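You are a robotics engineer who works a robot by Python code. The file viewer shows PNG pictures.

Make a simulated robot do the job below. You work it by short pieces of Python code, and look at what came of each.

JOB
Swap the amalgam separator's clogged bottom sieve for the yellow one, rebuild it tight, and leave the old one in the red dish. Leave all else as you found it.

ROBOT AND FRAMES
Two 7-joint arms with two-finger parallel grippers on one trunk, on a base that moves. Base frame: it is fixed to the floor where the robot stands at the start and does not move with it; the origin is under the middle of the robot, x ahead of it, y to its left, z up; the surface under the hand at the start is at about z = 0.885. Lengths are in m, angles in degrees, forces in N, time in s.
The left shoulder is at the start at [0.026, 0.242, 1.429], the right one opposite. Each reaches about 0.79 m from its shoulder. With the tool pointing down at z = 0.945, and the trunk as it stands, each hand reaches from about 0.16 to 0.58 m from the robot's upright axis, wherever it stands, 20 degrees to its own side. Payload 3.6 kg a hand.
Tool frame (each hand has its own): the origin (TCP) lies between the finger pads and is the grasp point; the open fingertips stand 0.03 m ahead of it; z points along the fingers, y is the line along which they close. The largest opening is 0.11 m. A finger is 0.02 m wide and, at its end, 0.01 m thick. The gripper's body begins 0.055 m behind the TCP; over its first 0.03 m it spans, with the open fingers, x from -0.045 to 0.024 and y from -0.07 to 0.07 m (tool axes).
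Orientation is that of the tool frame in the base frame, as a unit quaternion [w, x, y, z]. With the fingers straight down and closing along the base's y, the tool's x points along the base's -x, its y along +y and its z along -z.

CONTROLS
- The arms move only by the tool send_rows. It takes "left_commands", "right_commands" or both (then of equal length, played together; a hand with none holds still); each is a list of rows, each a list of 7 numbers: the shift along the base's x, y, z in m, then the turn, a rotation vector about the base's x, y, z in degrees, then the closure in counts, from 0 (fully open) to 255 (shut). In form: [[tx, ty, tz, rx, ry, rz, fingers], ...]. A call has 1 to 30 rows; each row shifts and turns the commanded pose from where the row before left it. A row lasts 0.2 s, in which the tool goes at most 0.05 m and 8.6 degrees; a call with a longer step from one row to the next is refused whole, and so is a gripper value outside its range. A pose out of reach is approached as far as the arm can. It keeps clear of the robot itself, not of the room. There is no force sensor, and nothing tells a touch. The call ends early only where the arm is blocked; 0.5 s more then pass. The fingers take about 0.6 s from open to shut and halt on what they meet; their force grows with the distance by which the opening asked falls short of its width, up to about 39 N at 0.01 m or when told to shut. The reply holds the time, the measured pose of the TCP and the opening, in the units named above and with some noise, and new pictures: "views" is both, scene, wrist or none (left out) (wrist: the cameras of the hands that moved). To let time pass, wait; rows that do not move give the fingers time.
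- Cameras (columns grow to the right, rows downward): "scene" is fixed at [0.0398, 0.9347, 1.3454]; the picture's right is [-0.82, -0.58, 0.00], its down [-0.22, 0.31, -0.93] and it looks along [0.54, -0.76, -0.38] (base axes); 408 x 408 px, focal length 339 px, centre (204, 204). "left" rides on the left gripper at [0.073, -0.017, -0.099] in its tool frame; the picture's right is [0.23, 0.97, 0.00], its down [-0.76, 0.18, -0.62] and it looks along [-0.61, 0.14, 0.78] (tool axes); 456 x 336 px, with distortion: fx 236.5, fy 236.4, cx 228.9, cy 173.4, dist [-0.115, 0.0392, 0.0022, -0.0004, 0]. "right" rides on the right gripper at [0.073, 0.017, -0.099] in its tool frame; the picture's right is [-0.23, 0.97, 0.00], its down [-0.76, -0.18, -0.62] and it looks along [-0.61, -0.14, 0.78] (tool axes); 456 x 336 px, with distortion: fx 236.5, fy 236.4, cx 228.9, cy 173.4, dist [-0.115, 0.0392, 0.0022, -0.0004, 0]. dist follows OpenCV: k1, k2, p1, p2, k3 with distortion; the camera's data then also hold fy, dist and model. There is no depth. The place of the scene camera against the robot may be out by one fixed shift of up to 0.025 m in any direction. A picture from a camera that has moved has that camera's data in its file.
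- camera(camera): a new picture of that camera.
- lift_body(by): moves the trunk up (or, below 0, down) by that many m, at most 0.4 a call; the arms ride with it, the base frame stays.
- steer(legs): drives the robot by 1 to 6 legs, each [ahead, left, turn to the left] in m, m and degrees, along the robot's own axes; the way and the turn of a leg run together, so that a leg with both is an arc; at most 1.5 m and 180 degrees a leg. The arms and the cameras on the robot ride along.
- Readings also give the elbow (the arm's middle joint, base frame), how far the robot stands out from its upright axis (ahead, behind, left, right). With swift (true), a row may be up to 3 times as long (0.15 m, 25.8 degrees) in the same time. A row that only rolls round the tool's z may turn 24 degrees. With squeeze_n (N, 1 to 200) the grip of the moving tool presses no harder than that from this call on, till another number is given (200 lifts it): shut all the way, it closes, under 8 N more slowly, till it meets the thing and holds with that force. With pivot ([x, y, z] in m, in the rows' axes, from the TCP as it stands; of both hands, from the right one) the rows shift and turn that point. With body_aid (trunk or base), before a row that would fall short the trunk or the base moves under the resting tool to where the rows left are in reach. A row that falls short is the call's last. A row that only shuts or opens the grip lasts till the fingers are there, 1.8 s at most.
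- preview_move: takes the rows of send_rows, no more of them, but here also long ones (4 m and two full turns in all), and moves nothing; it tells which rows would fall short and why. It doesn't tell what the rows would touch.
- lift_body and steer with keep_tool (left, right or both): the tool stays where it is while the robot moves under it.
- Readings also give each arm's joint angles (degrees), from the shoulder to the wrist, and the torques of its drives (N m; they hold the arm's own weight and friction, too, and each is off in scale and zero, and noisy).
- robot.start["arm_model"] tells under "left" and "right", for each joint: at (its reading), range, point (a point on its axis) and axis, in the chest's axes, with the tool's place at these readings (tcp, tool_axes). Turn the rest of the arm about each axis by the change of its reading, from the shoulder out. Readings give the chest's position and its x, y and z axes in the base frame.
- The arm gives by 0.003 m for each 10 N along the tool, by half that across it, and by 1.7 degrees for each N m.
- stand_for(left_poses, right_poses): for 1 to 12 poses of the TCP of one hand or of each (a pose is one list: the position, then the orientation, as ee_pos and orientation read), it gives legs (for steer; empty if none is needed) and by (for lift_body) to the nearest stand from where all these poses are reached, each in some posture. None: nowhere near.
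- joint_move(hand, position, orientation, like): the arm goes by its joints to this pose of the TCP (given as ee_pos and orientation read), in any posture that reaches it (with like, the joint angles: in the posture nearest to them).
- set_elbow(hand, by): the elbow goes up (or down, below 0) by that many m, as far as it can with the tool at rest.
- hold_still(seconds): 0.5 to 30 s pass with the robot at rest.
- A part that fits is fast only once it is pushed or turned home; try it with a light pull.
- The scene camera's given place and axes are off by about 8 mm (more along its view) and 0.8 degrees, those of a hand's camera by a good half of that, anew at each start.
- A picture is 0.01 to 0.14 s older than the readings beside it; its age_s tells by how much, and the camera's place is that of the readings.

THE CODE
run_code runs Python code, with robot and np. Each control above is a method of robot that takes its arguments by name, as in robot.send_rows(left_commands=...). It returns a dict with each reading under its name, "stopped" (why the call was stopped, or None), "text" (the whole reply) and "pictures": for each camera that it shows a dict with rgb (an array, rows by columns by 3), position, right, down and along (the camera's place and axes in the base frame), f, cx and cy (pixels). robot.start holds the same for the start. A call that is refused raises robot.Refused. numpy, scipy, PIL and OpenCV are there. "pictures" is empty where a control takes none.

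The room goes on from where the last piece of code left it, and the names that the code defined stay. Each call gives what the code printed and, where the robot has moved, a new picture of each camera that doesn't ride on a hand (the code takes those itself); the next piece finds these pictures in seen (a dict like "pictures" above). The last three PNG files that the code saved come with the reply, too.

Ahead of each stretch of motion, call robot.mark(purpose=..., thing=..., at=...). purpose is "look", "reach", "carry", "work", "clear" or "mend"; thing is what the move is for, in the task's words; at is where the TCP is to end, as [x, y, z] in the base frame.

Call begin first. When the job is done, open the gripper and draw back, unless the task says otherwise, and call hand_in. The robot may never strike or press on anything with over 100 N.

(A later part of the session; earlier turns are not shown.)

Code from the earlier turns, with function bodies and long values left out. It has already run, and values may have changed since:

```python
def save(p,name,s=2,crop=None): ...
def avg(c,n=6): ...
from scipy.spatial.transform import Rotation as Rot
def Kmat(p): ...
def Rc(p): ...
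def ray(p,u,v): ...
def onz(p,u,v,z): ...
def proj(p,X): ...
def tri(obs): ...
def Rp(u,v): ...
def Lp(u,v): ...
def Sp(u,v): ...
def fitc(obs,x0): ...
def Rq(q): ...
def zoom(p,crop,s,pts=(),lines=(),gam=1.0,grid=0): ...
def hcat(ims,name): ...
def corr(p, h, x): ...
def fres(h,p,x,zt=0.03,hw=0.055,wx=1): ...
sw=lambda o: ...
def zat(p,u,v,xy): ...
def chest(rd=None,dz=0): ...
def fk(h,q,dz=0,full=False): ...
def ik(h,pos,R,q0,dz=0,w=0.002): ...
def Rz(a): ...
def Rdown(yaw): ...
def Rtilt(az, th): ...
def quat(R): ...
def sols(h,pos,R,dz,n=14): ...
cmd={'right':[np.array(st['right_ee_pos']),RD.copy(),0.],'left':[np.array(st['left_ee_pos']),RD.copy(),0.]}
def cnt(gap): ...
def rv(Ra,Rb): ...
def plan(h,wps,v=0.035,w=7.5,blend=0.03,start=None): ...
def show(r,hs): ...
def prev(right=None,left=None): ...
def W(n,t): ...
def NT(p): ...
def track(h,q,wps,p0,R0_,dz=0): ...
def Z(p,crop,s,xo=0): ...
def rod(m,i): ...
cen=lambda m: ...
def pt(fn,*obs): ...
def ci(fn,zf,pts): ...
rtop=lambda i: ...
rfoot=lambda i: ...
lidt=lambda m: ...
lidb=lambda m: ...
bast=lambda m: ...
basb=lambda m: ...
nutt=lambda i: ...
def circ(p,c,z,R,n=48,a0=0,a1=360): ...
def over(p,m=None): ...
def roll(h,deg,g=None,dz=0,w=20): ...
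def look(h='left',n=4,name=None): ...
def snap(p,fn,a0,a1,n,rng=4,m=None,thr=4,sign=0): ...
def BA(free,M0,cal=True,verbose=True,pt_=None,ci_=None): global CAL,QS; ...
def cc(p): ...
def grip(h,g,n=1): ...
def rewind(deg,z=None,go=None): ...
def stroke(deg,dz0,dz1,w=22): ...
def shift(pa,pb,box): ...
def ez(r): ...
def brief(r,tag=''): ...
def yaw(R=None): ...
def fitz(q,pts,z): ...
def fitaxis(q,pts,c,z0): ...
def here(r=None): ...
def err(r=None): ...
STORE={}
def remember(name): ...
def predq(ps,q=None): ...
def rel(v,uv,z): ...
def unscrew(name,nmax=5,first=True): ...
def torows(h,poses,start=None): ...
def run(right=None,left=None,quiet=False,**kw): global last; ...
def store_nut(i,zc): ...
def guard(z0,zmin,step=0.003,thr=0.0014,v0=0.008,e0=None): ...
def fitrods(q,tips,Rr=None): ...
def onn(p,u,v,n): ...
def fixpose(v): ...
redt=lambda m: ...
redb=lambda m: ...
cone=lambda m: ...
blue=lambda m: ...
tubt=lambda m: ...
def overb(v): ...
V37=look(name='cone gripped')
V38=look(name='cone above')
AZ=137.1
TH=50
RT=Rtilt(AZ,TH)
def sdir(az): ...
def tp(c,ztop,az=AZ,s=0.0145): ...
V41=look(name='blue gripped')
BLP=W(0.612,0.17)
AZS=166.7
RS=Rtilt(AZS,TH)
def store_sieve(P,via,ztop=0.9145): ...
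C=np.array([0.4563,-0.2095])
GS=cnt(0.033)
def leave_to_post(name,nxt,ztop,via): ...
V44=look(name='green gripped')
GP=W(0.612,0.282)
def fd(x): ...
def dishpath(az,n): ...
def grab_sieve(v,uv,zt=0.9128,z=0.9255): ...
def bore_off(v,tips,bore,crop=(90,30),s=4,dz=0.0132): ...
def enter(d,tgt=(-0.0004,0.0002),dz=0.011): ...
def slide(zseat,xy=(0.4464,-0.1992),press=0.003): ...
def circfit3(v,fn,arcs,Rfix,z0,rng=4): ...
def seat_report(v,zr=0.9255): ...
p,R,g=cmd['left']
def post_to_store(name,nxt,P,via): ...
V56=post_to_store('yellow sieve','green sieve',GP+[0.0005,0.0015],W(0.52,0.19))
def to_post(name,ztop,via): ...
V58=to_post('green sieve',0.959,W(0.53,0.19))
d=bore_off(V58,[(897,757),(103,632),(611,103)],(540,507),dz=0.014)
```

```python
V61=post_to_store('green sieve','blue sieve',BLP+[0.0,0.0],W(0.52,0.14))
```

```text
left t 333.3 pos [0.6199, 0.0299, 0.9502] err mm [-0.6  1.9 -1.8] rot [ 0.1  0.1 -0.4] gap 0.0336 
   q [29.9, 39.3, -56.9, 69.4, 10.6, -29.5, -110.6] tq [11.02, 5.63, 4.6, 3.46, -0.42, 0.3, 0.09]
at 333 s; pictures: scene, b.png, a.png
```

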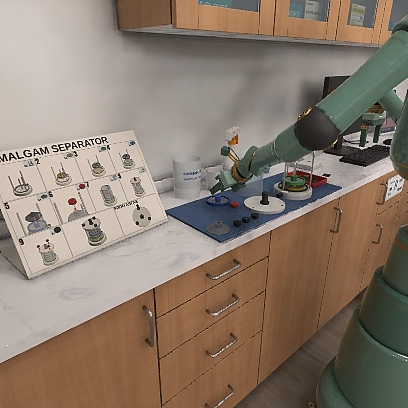

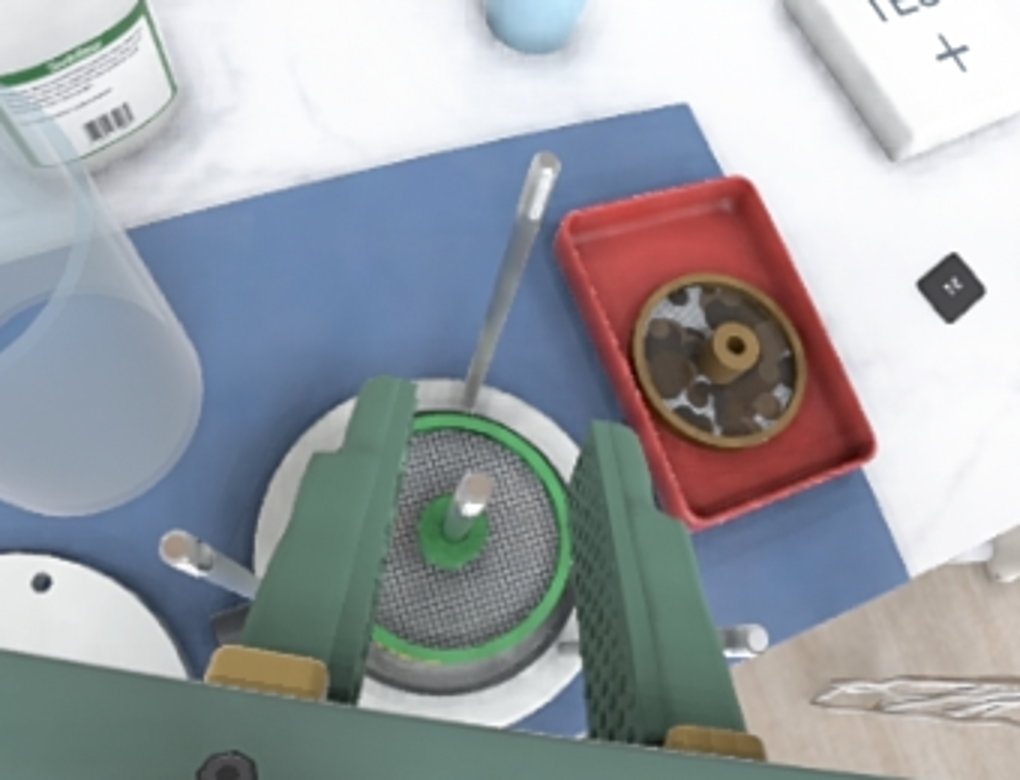

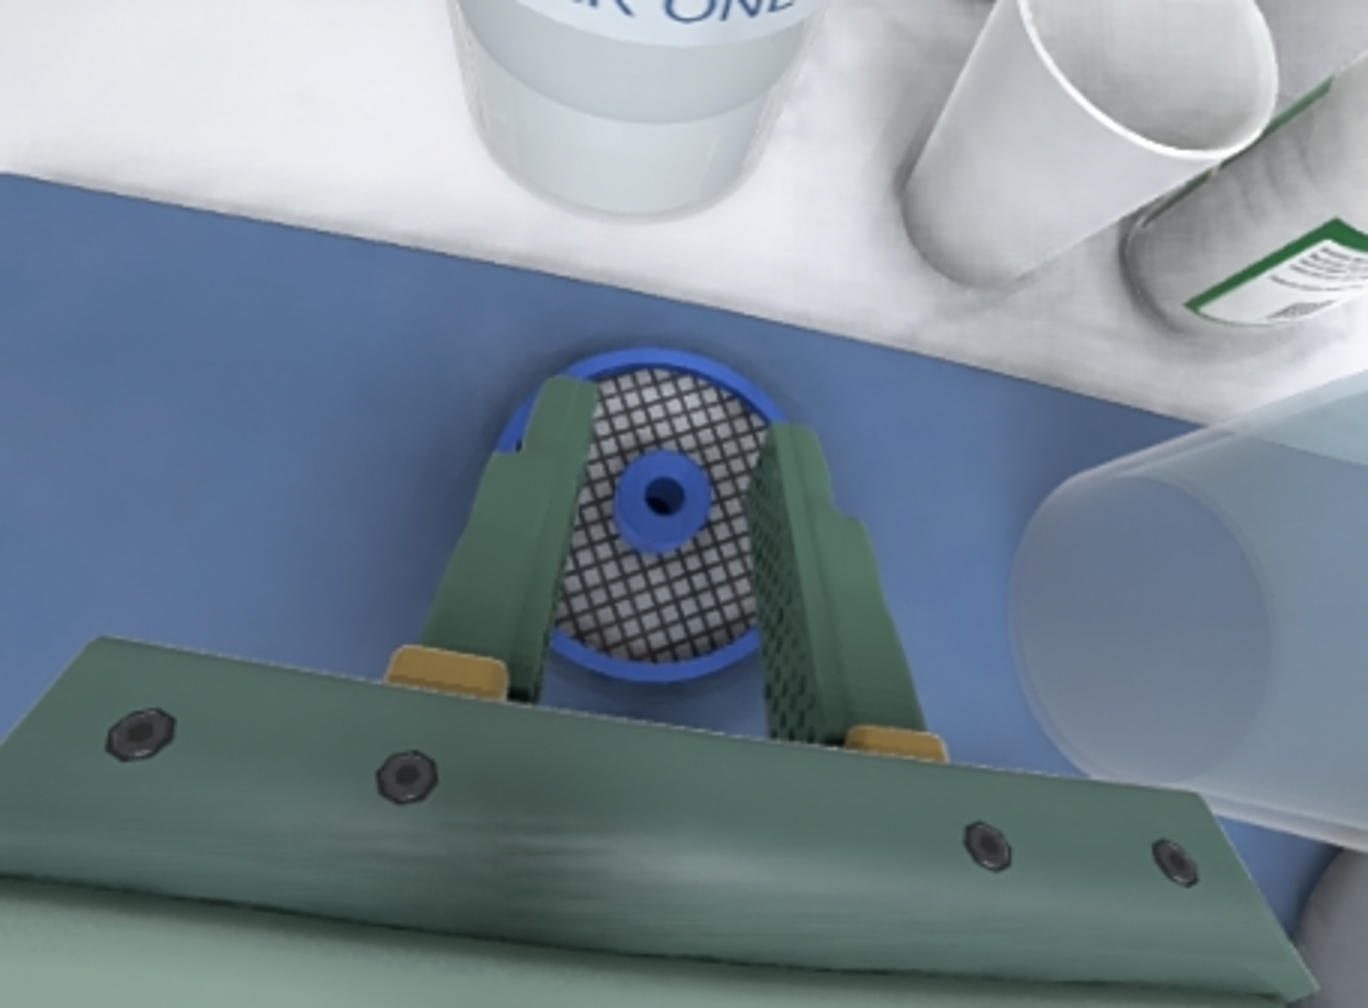

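```python
V62=grab_sieve(V61,Z(V61,(0,0),3)(664,496)[1:],z=0.9253)
V63=to_post('blue sieve',0.981,W(0.53,0.15))
```

```text
hub [0.6352 0.0249 0.9128] corr [ 1.1746 -1.6313]
left t 334.9 pos [0.6203, 0.0266, 0.9257] err mm [-1.3  0.1  0.4] rot [ 0.1  0.1 -0.4] gap 0.0197 
   q [29.5, 35.3, -56.3, 61.7, 5.4, -24.2, -110.4] tq [9.93, 6.29, 3.85, 3.06, -0.22, 0.07, 0.13]
left t 339.1 pos [0.4458, -0.1998, 1.0587] err mm [-0.1 -0.8 -0.3] rot [-0.1 -0.3 -0.1] gap 0.0196 
   q [30.7, 35.1, -67.4, 111.5, 21.8, -61.1, -114.9] tq [9.07, 1.46, 4.59, 5.31, -0.45, 0.27, 0.09]
at 339 s; pictures: scene, a.png
```

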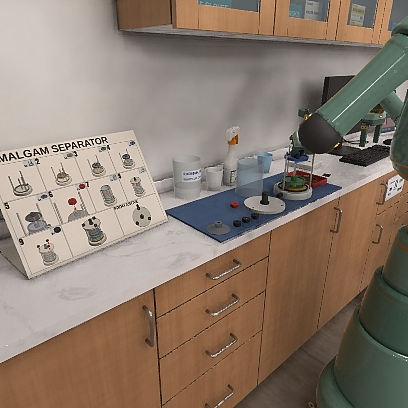

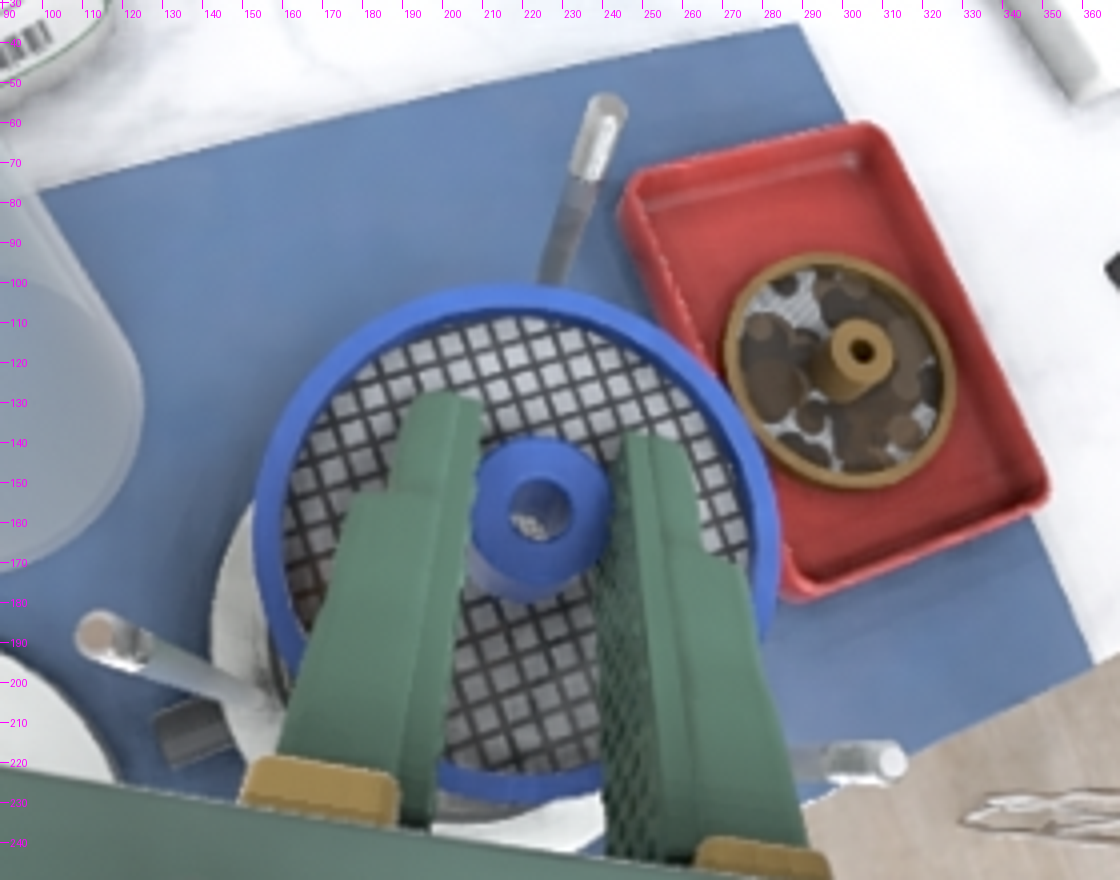

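```python
d=bore_off(V63,[(892,763),(96,635),(606,107)],(540,510),dz=0.013)
V64=enter(d,dz=0.010)
if err()[2]<0.002:
    V65=slide(0.9938,press=0.002)
    hcat([zoom(v,(100,50,330,260),3.3,gam=0.8,grid=10) for v in(V41,V65)],'b.png')
    for v in(V41,V65): seat_report(v,0.97)
```

```text
post minus bore mm [0.64 0.76] phi 197.42 underside above tip mm 3.6 [-0.2 -0.2 -0.   0.2  0.3 -0.1]
left t 340.4 pos [0.4462, -0.1982, 1.0486] err mm [-0.7  0.2 -0.4] rot [-0.1 -0.3 -0.1] gap 0.0196 
   q [30.3, 34.9, -67.8, 109.9, 20.3, -59.2, -115.1] tq [8.79, 1.1, 4.74, 5.49, -0.57, 0.32, 0.16]
left t 342.0 pos [0.4446, -0.198, 0.9973] err mm [-1.8  1.2 -1.5] rot [-0.2 -0.2  0.1] gap 0.0196 
   q [27.4, 32.3, -69.4, 100.8, 11.7, -50.1, -114.9] tq [8.48, 1.44, 3.98, 5.73, -0.28, 0.22, 0.1]
left t 343.2 pos [0.4458, -0.1991, 0.9933] err mm [-0.6  0.1  2. ] rot [ 0.1 -0.2  0. ] gap 0.0196 
   q [27.5, 31.9, -69.7, 99.7, 11.3, -49.5, -115.0] tq [6.98, 1.57, 2.54, 3.95, -0.03, 0.05, 0.1]
base [ 12.6607 -10.8863 -83.7809] 0.33 rim [ 11.282  -10.3355 -23.1854] 0.07 rim above base mm 60.60
base [ 13.0972 -10.2705 -84.4775] 0.25 rim [ 10.5544  -9.6665 -22.648 ] 0.08 rim above base mm 61.83
at 343 s; pictures: scene, a.png, b.png
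```

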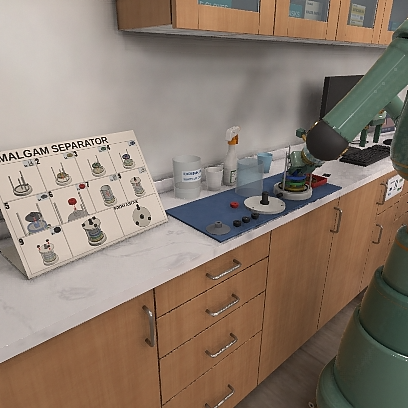

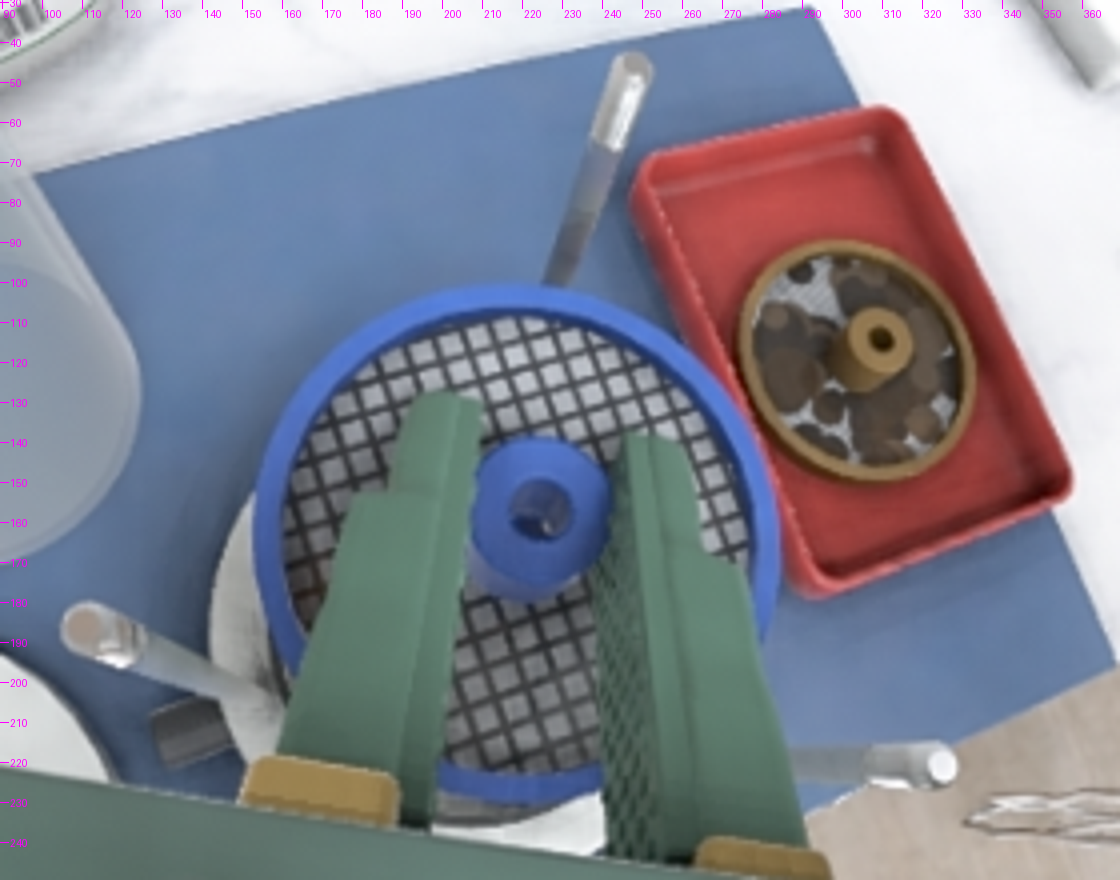

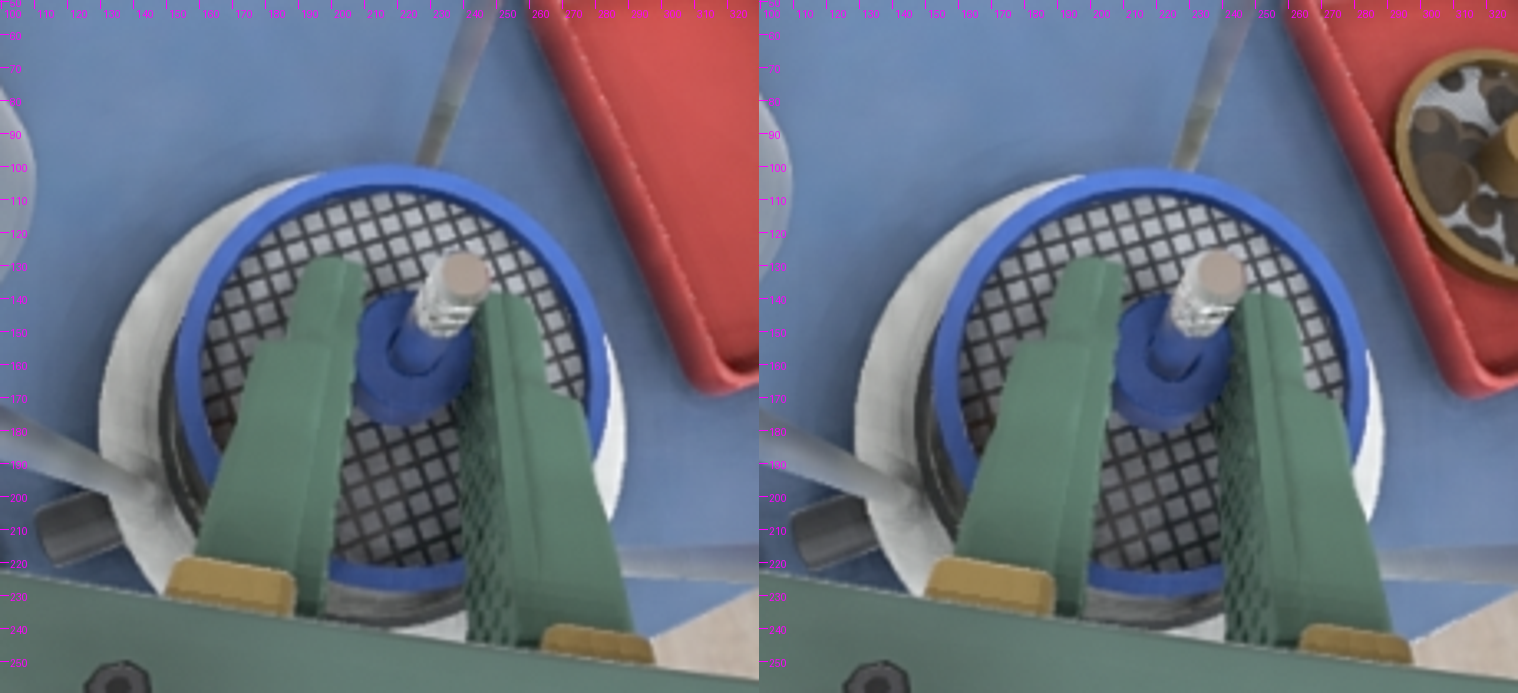

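```python
p,R,g=cmd['left']
robot.mark(purpose='clear',thing='blue sieve',at=list(np.r_[p[:2],1.09]))
run(left=[(p+[0,0,0.0015],R,g),(p+[0,0,0.0015],R,GS)],quiet=True)
sc=STORE['cone_mat'];RV=Rdown(-103.3);cp=sc['pos']
robot.mark(purpose='reach',thing='grey cone',at=list(cp))
mid=Rot.from_rotvec(rv(RT,RV)*0.45).as_matrix()@RT
ps=plan('left',[(p+[0,0,0.012],None,None,0.008),(np.r_[p[:2]+0.002*sdir(AZ),1.06],None,None,0.022),(tp(C,1.108,s=0.045),None,None,0.025),(np.r_[W(0.44,0.12),1.10],mid,None),(np.r_[cp[:2],0.99],RV,None),(np.r_[cp[:2],0.957],None,None,0.015)],v=0.035,w=8.3)
print(predq(ps));r=prev(left=ps)
if 'every row is in reach' in r['text']:
    run(left=ps+[ps[-1]]);V66=look(name='pre cone mat');zoom(V66,(130,50,330,220),6,gam=0.7,grid=10).save('a.png')
```

```text
(array([ 28.,  52., -41.,  68.,  85., -85., -60.]), np.float64(0.0))
24 rows: every row is in reach
left t 349.0 pos [0.5169, 0.1986, 0.9569] err mm [ 0.2 -0.3 -0.1] rot [-0.1 -0.1 -0.2] gap 0.0331 
   q [26.6, 51.0, -38.9, 68.2, 84.1, -85.7, -60.5] tq [9.04, 10.53, 4.78, 3.24, -0.18, 0.08, 0.18]
at 349 s; pictures: scene, a.png
```

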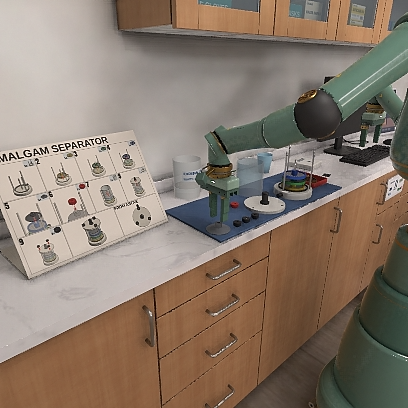

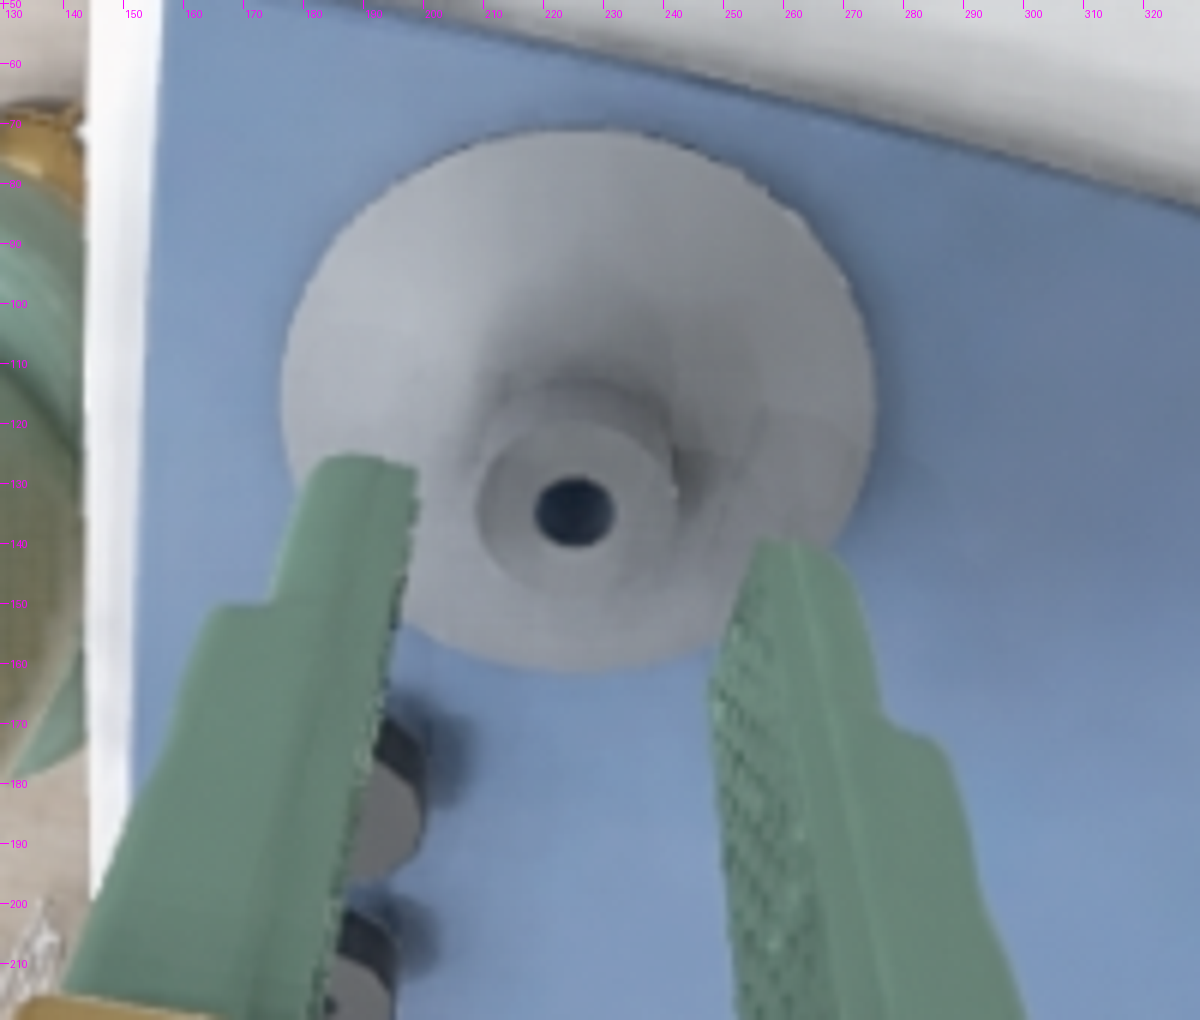

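```python
X,d=rel(V66,Z(V66,(130,50),6)(575,512)[1:],0.913);print(X,d*1000)
p=cmd['left'][0]
ps=plan('left',[(np.r_[p[:2]+d[:2]*0.9,0.9362],None,None,0.008)]);run(left=ps+[ps[-1],(ps[-1][0],ps[-1][1],255)])
V67=look()
robot.mark(purpose='carry',thing='grey cone',at=[*C,1.027])
p=cmd['left'][0];e=np.array([0.4562,-0.2094])
ps=plan('left',[(p+[0,0,0.035],None,None,0.015),(np.r_[W(0.47,0.12),1.10],None,None),(np.r_[W(0.487,0.0),1.13],None,None),(np.r_[e,1.128],None,None),(np.r_[e,1.085],None,None,0.016),(np.r_[e,1.069],None,None,0.008)],v=0.036,w=8.3)
run(left=ps+[ps[-1]]);V68=look(name='cone above 2')
zoom(V38,(110,0,340,230),5,gam=0.7,grid=10).save('a.png');zoom(V68,(110,0,340,230),5,gam=0.7,grid=10).save('b.png')
for b in[(208,128,240,168),(175,82,278,125)]: print(shift(V38,V68,b))
```

```text
[0.5171 0.1992 0.913 ] [  0.2088   0.642  -43.9   ]
left t 350.5 pos [0.516, 0.1992, 0.9361] err mm [-0.9 -0.3 -0.1] rot [-0.1 -0.1 -0.2] gap 0.0205 
   q [26.8, 48.3, -39.3, 63.5, 81.8, -82.7, -63.8] tq [9.88, 9.23, 4.28, 2.91, -0.04, -0.12, 0.16]
left t 354.8 pos [0.4551, -0.2082, 1.07] err mm [-1.1  1.2  1. ] rot [-0.  -0.  -0.2] gap 0.0205 
   q [50.9, 14.5, -63.5, 84.0, 91.2, -120.7, 8.6] tq [13.36, -1.14, 5.09, 4.68, -0.11, 0.05, 0.16]
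(array([-0.01,  0.16]), 0.987)
(array([ 1.46, -1.66]), 0.962)
at 355 s; pictures: scene, a.png, b.png
```

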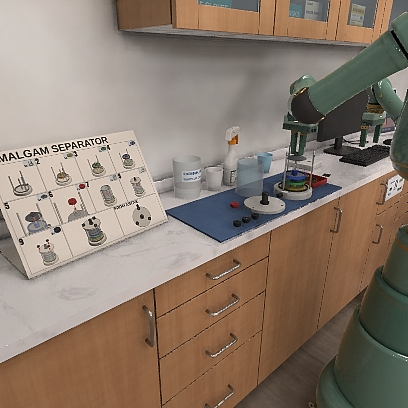

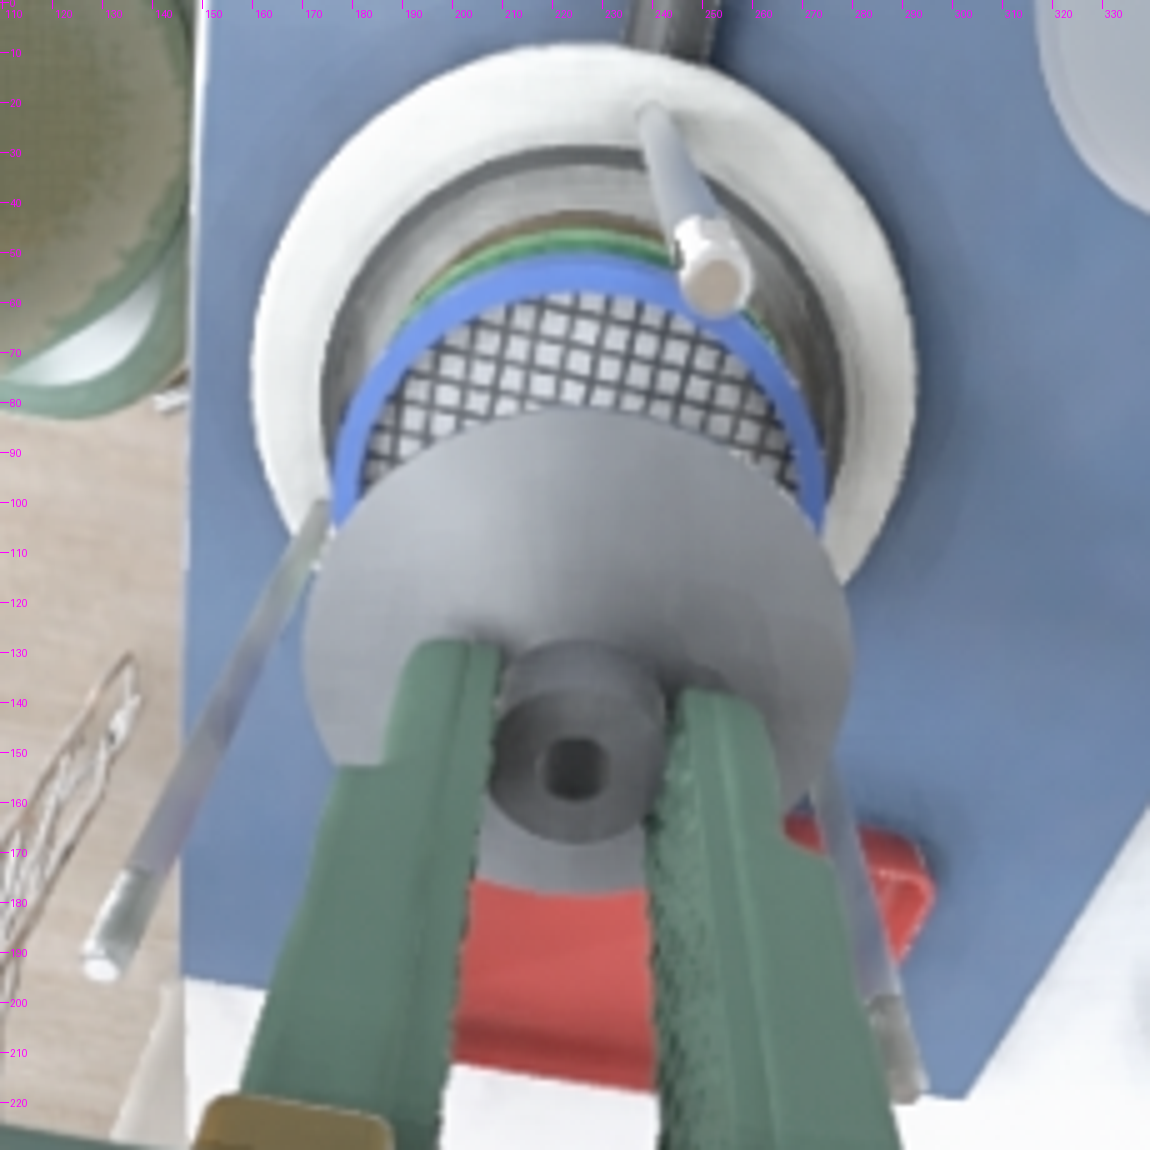

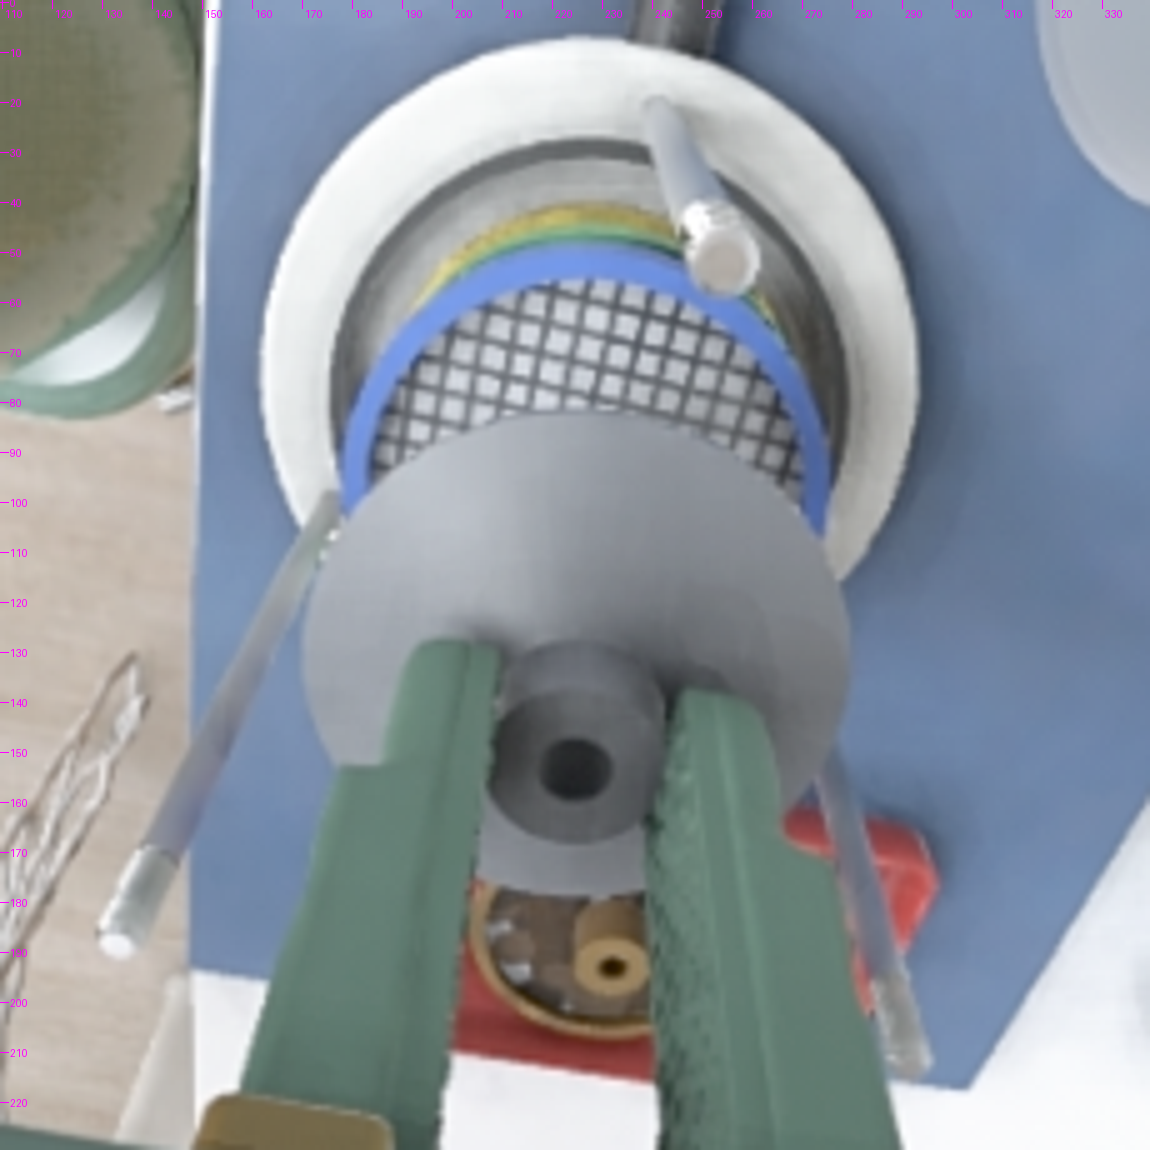

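```python
def sep_rel(v,tips,crop=(110,0),s=5):
    zz=Z(v,crop,s);q=cc(v);f,e=fitrods(q,[zz(*t) if t else None for t in tips])
    print('rods centre - tcp',((f[:2]-q['tcp'][:2])*1000).round(2),'phi %.2f tip z rel %.1f'%(f[2],(f[3]-q['tcp'][2])*1000),e);return f[:2]-q['tcp'][:2]
d0=sep_rel(V38,[(101,966),(716,285),(905,1088)]);d1=sep_rel(V68,[(117,944),(723,263),(911,1065)])
for v in(V37,V38,V68):
    q=cc(v);c,s=fitz(q,snap(v,bast,-15,62,9)+snap(v,bast,95,170,9),0.9135);print('base',((c[:2]-q['tcp'][:2])*1000).round(2),c[2])
q=cc(V68);print('bore',(onz(q,*Z(V68,(110,0),5)(576,769)[1:],q['tcp'][2]-0.0233)-q['tcp'])*1000)
```

```text
rods centre - tcp [-0.61 -0.46] phi 197.16 tip z rel -8.5 [ 0.4 -0.2 -0.2 -0.2 -0.2  0.6]
rods centre - tcp [0.43 0.58] phi 197.33 tip z rel -11.5 [ 0.3 -0.2 -0.1 -0.1 -0.1  0.4]
base [0.31 0.28] 0.06893397744581178
base [-0.69 -0.87] 0.06909744195956417
base [0.39 0.59] 0.06837704957956761
bore [  0.059   -0.0838 -23.3   ]
at 355 s; pictures: none, as the robot has not moved
```

```python
p,R,g=cmd['left'];p=p+[0.0003,0.0004,0]
run(left=plan('left',[(p+[0,0,-0.003],None,None,0.003),(p+[0,0,-0.014],None,None,0.003)]))
if err()[2]<0.0022:
    p=cmd['left'][0]
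    run(left=plan('left',[(np.r_[p[:2],1.032],None,None,0.008),(np.r_[p[:2],1.0238],None,None,0.003)]))
V69=look();hcat([zoom(v,(110,0,340,230),3.3,gam=0.7,grid=10) for v in(V37,V69)],'a.png')
```

```text
left t 356.2 pos [0.4568, -0.2097, 1.0557] err mm [ 0.3 -0.7  0.7] rot [-0.  -0.  -0.2] gap 0.0205 
   q [49.8, 14.0, -63.5, 82.0, 88.3, -118.1, 5.8] tq [13.31, -2.14, 4.74, 4.18, -0.18, 0.1, 0.12]
left t 357.8 pos [0.4559, -0.2098, 1.026] err mm [-0.6 -0.8  2.2] rot [-0.1 -0.2 -0.2] gap 0.0205 
   q [47.4, 13.0, -63.9, 78.2, 82.8, -112.6, 0.8] tq [10.62, -0.41, 3.11, 3.79, -0.11, 0.06, 0.18]
at 358 s; pictures: scene, a.png
```

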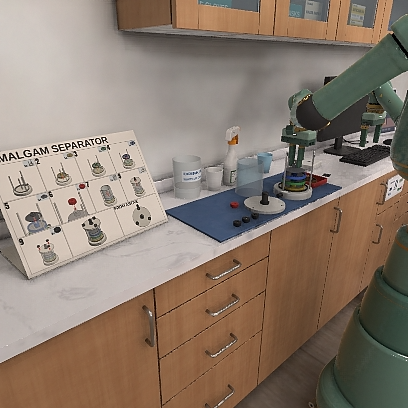

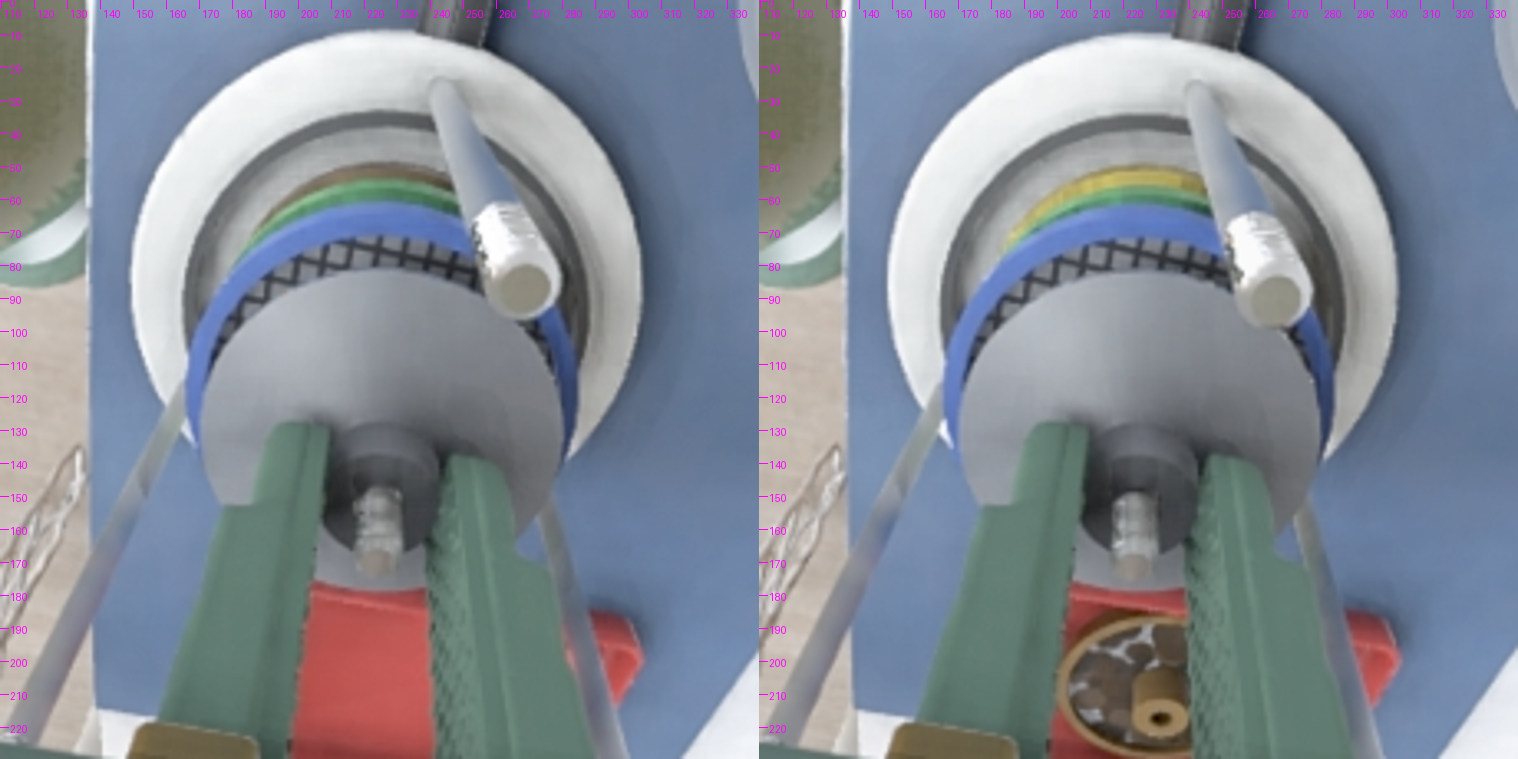

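```python
p,R,g=cmd['left']
robot.mark(purpose='clear',thing='grey cone',at=list(np.r_[p[:2],1.11]))
run(left=[(p+[0,0,0.0018],R,g),(p+[0,0,0.0018],R,cnt(0.039))],quiet=True)
rp=STORE['red_mat']['pos']
robot.mark(purpose='reach',thing='red nut',at=list(rp))
ps=plan('left',[(p+[0,0,0.015],None,None,0.01),(np.r_[p[:2],1.112],None,None,0.028),(np.r_[W(0.5,0.06),1.112],None,None),(np.r_[rp[:2],1.0],None,None),(np.r_[rp[:2],0.945],None,None,0.018)],v=0.036,w=8.3)
run(left=ps+[ps[-1]]);V70=look(name='pre red mat');zoom(V70,(170,90,290,190),9,gam=0.8,grid=10).save('a.png')
```

```text
left t 362.1 pos [0.5611, 0.0318, 0.9469] err mm [-0.9  0.1  1.9] rot [-0.1 -0.1 -0.2] gap 0.0386 
   q [40.4, 29.7, -47.5, 57.0, 75.3, -90.7, -47.4] tq [12.45, 4.63, 3.63, 4.1, -0.13, 0.0, 0.17]
at 362 s; pictures: scene, a.png
```

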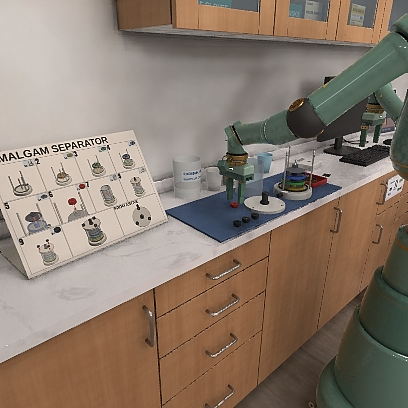

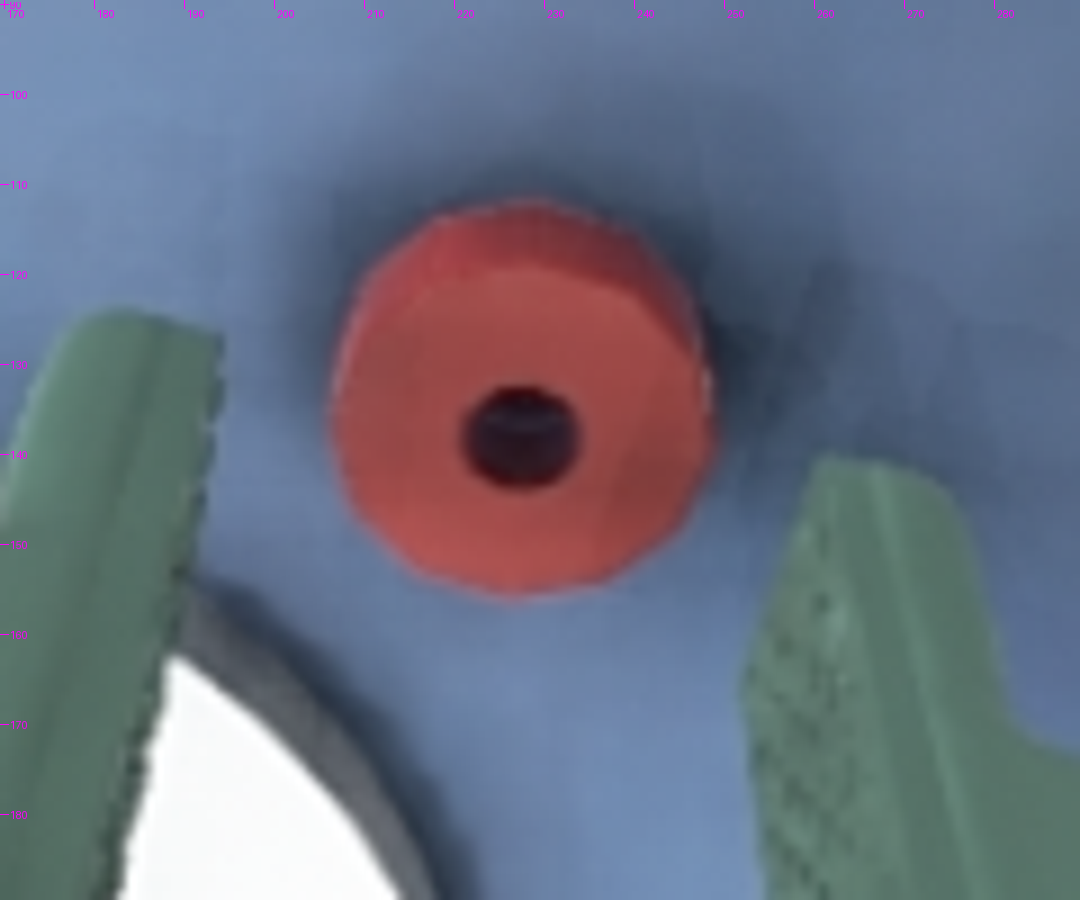

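```python
V70['fix']=np.array([0.5615,0.0318,0.946])
X,d=rel(V70,Z(V70,(170,90),9)(521,438)[1:],0.9037);print(X,d*1000)
p=cmd['left'][0]
ps=plan('left',[(np.r_[p[:2]+d[:2]*0.9,0.9238],None,None,0.008)]);run(left=ps+[ps[-1],(ps[-1][0],ps[-1][1],255)])
V71=look();zg=here()[2]
robot.mark(purpose='carry',thing='red nut',at=[*C,1.041])
p=cmd['left'][0];e=np.array([0.4562,-0.2092])
ps=plan('left',[(p+[0,0,0.03],None,None,0.015),(np.r_[W(0.515,0.11),1.07],('yaw',38),None),(np.r_[W(0.497,0.0),1.118],('yaw',42),None),(np.r_[e,1.116],('yaw',42),None),(np.r_[e,1.07],('yaw',27),None,0.016),(np.r_[e,1.057],None,None,0.007)],v=0.036,w=8.3)
print(predq(ps))
run(left=ps+[ps[-1]]);V72=look(name='red above')
zoom(V72,(100,0,350,230),4.6,gam=0.8,grid=10).save('b.png');zoom(V71,(170,100,290,200),9,gam=0.8,grid=10).save('a.png')
```

```text
[0.5631 0.0309 0.9037] [  1.5532  -0.93   -42.3   ]
left t 363.7 pos [0.5638, 0.0319, 0.9231] err mm [ 0.4  1.  -0.7] rot [-0.1 -0.1 -0.2] gap 0.0248 
   q [41.1, 26.6, -47.9, 49.4, 72.9, -85.5, -52.5] tq [13.4, 3.79, 3.18, 4.41, -0.07, -0.02, 0.16]
(array([  55.,   16.,  -71.,   82.,   91., -112.,  155.]), np.float64(0.0))
left t 368.5 pos [0.4546, -0.2083, 1.0562] err mm [-1.6  0.9 -0.8] rot [-0.1  0.1 -0.4] gap 0.0248 
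   q [52.1, 15.3, -67.3, 82.6, 90.1, -115.2, 155.2] tq [13.03, -0.85, 4.83, 4.46, -0.08, 0.08, 0.12]
at 369 s; pictures: scene, b.png, a.png
```

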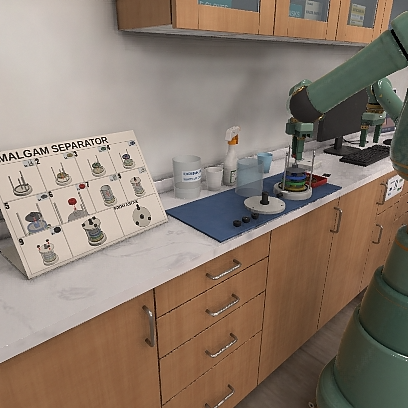

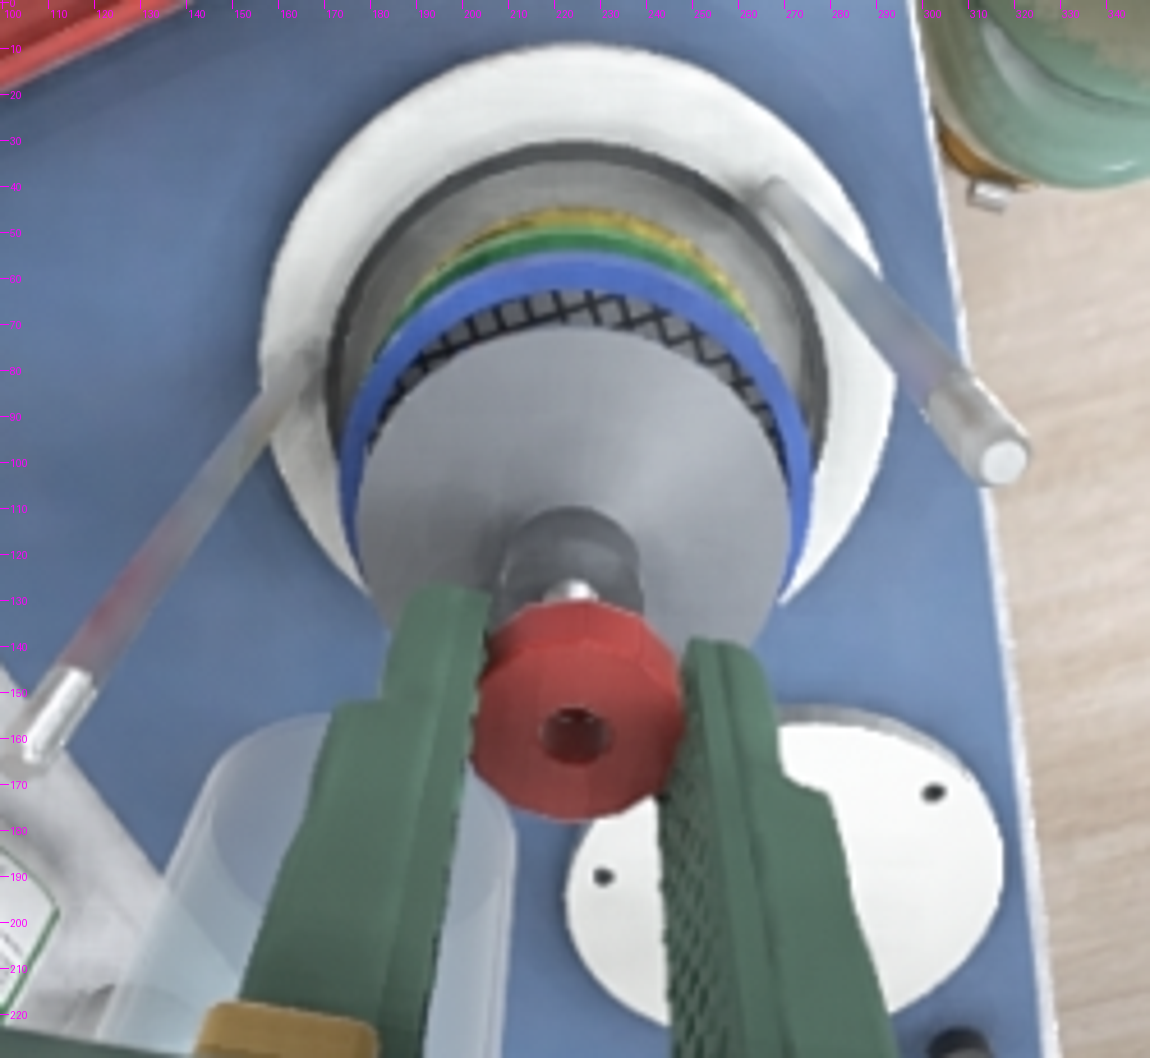

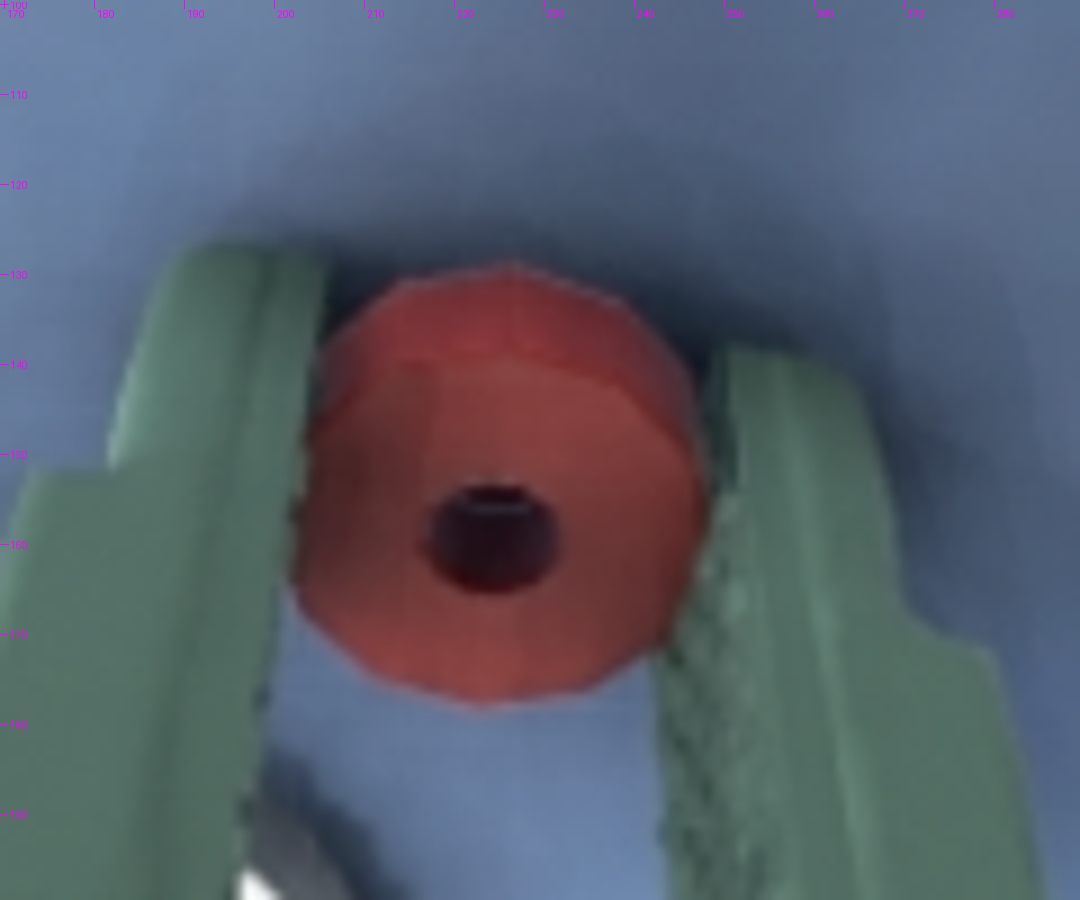

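```python
d1=sep_rel(V72,[(1003,461),None,(30,760)],crop=(100,0),s=4.6)
q=cc(V72);c,s=fitz(q,snap(V72,bast,140,175,5)+snap(V72,bast,205,310,12),0.9135);db=c[:2]-q['tcp'][:2];print('base',db*1000,c[2],s)
b=onz(q,224.3,159.4,q['tcp'][2]-0.018)-q['tcp'];print('bore',b*1000)
dd=(d1+db)/2-b[:2];print('corr',dd*1000)
p,R,g=cmd['left'];p=p+np.r_[dd,0]
run(left=plan('left',[(p+[0,0,-0.002],None,None,0.003),(np.r_[p[:2],1.045],None,None,0.003)]))
V73=look()
if err()[2]<0.002: print(guard(2,1.034,step=0.003,e0=0.0))
V74=look();hcat([zoom(v,(180,100,270,190),8,gam=0.8,grid=10) for v in(V73,V74)],'a.png')
```

```text
rods centre - tcp [0.91 0.86] phi 197.07 tip z rel 1.8 [ 0.  0. -0.  0.]
base [ 0.9922 -0.47  ] 0.0680992318471721 0.0006348861611154142
bore [  0.383    0.6287 -18.    ]
corr [ 0.5705 -0.4338]
left t 369.8 pos [0.4564, -0.2089, 1.0444] err mm [-0.4  0.7 -0.6] rot [ 0.1  0.1 -0.5] gap 0.0248 
   q [51.4, 14.6, -67.4, 80.7, 88.2, -113.4, 153.2] tq [13.0, -2.56, 4.96, 4.52, 0.25, 0.38, 0.11]
g t 370.4 pos [0.4575, -0.2098, 1.0413] err [ 0.7 -0.2 -0.7] gap 0.0248 q7 152.7 tq [12.55, -3.36, 4.7, 4.8, 0.29, 0.54, 0.14]
g t 371.1 pos [0.457, -0.2079, 1.0395] err [0.2 1.7 0.5] gap 0.0248 q7 152.1 tq [13.0, -2.72, 4.76, 5.07, 0.13, 0.62, 0.16]
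g t 371.6 pos [0.4568, -0.208, 1.0395] err [-0.   1.6  3.5] gap 0.0248 q7 152.0 tq [10.08, -2.89, 3.26, 3.28, 0.48, 0.66, 0.07]
True
at 372 s; pictures: scene, a.png
```

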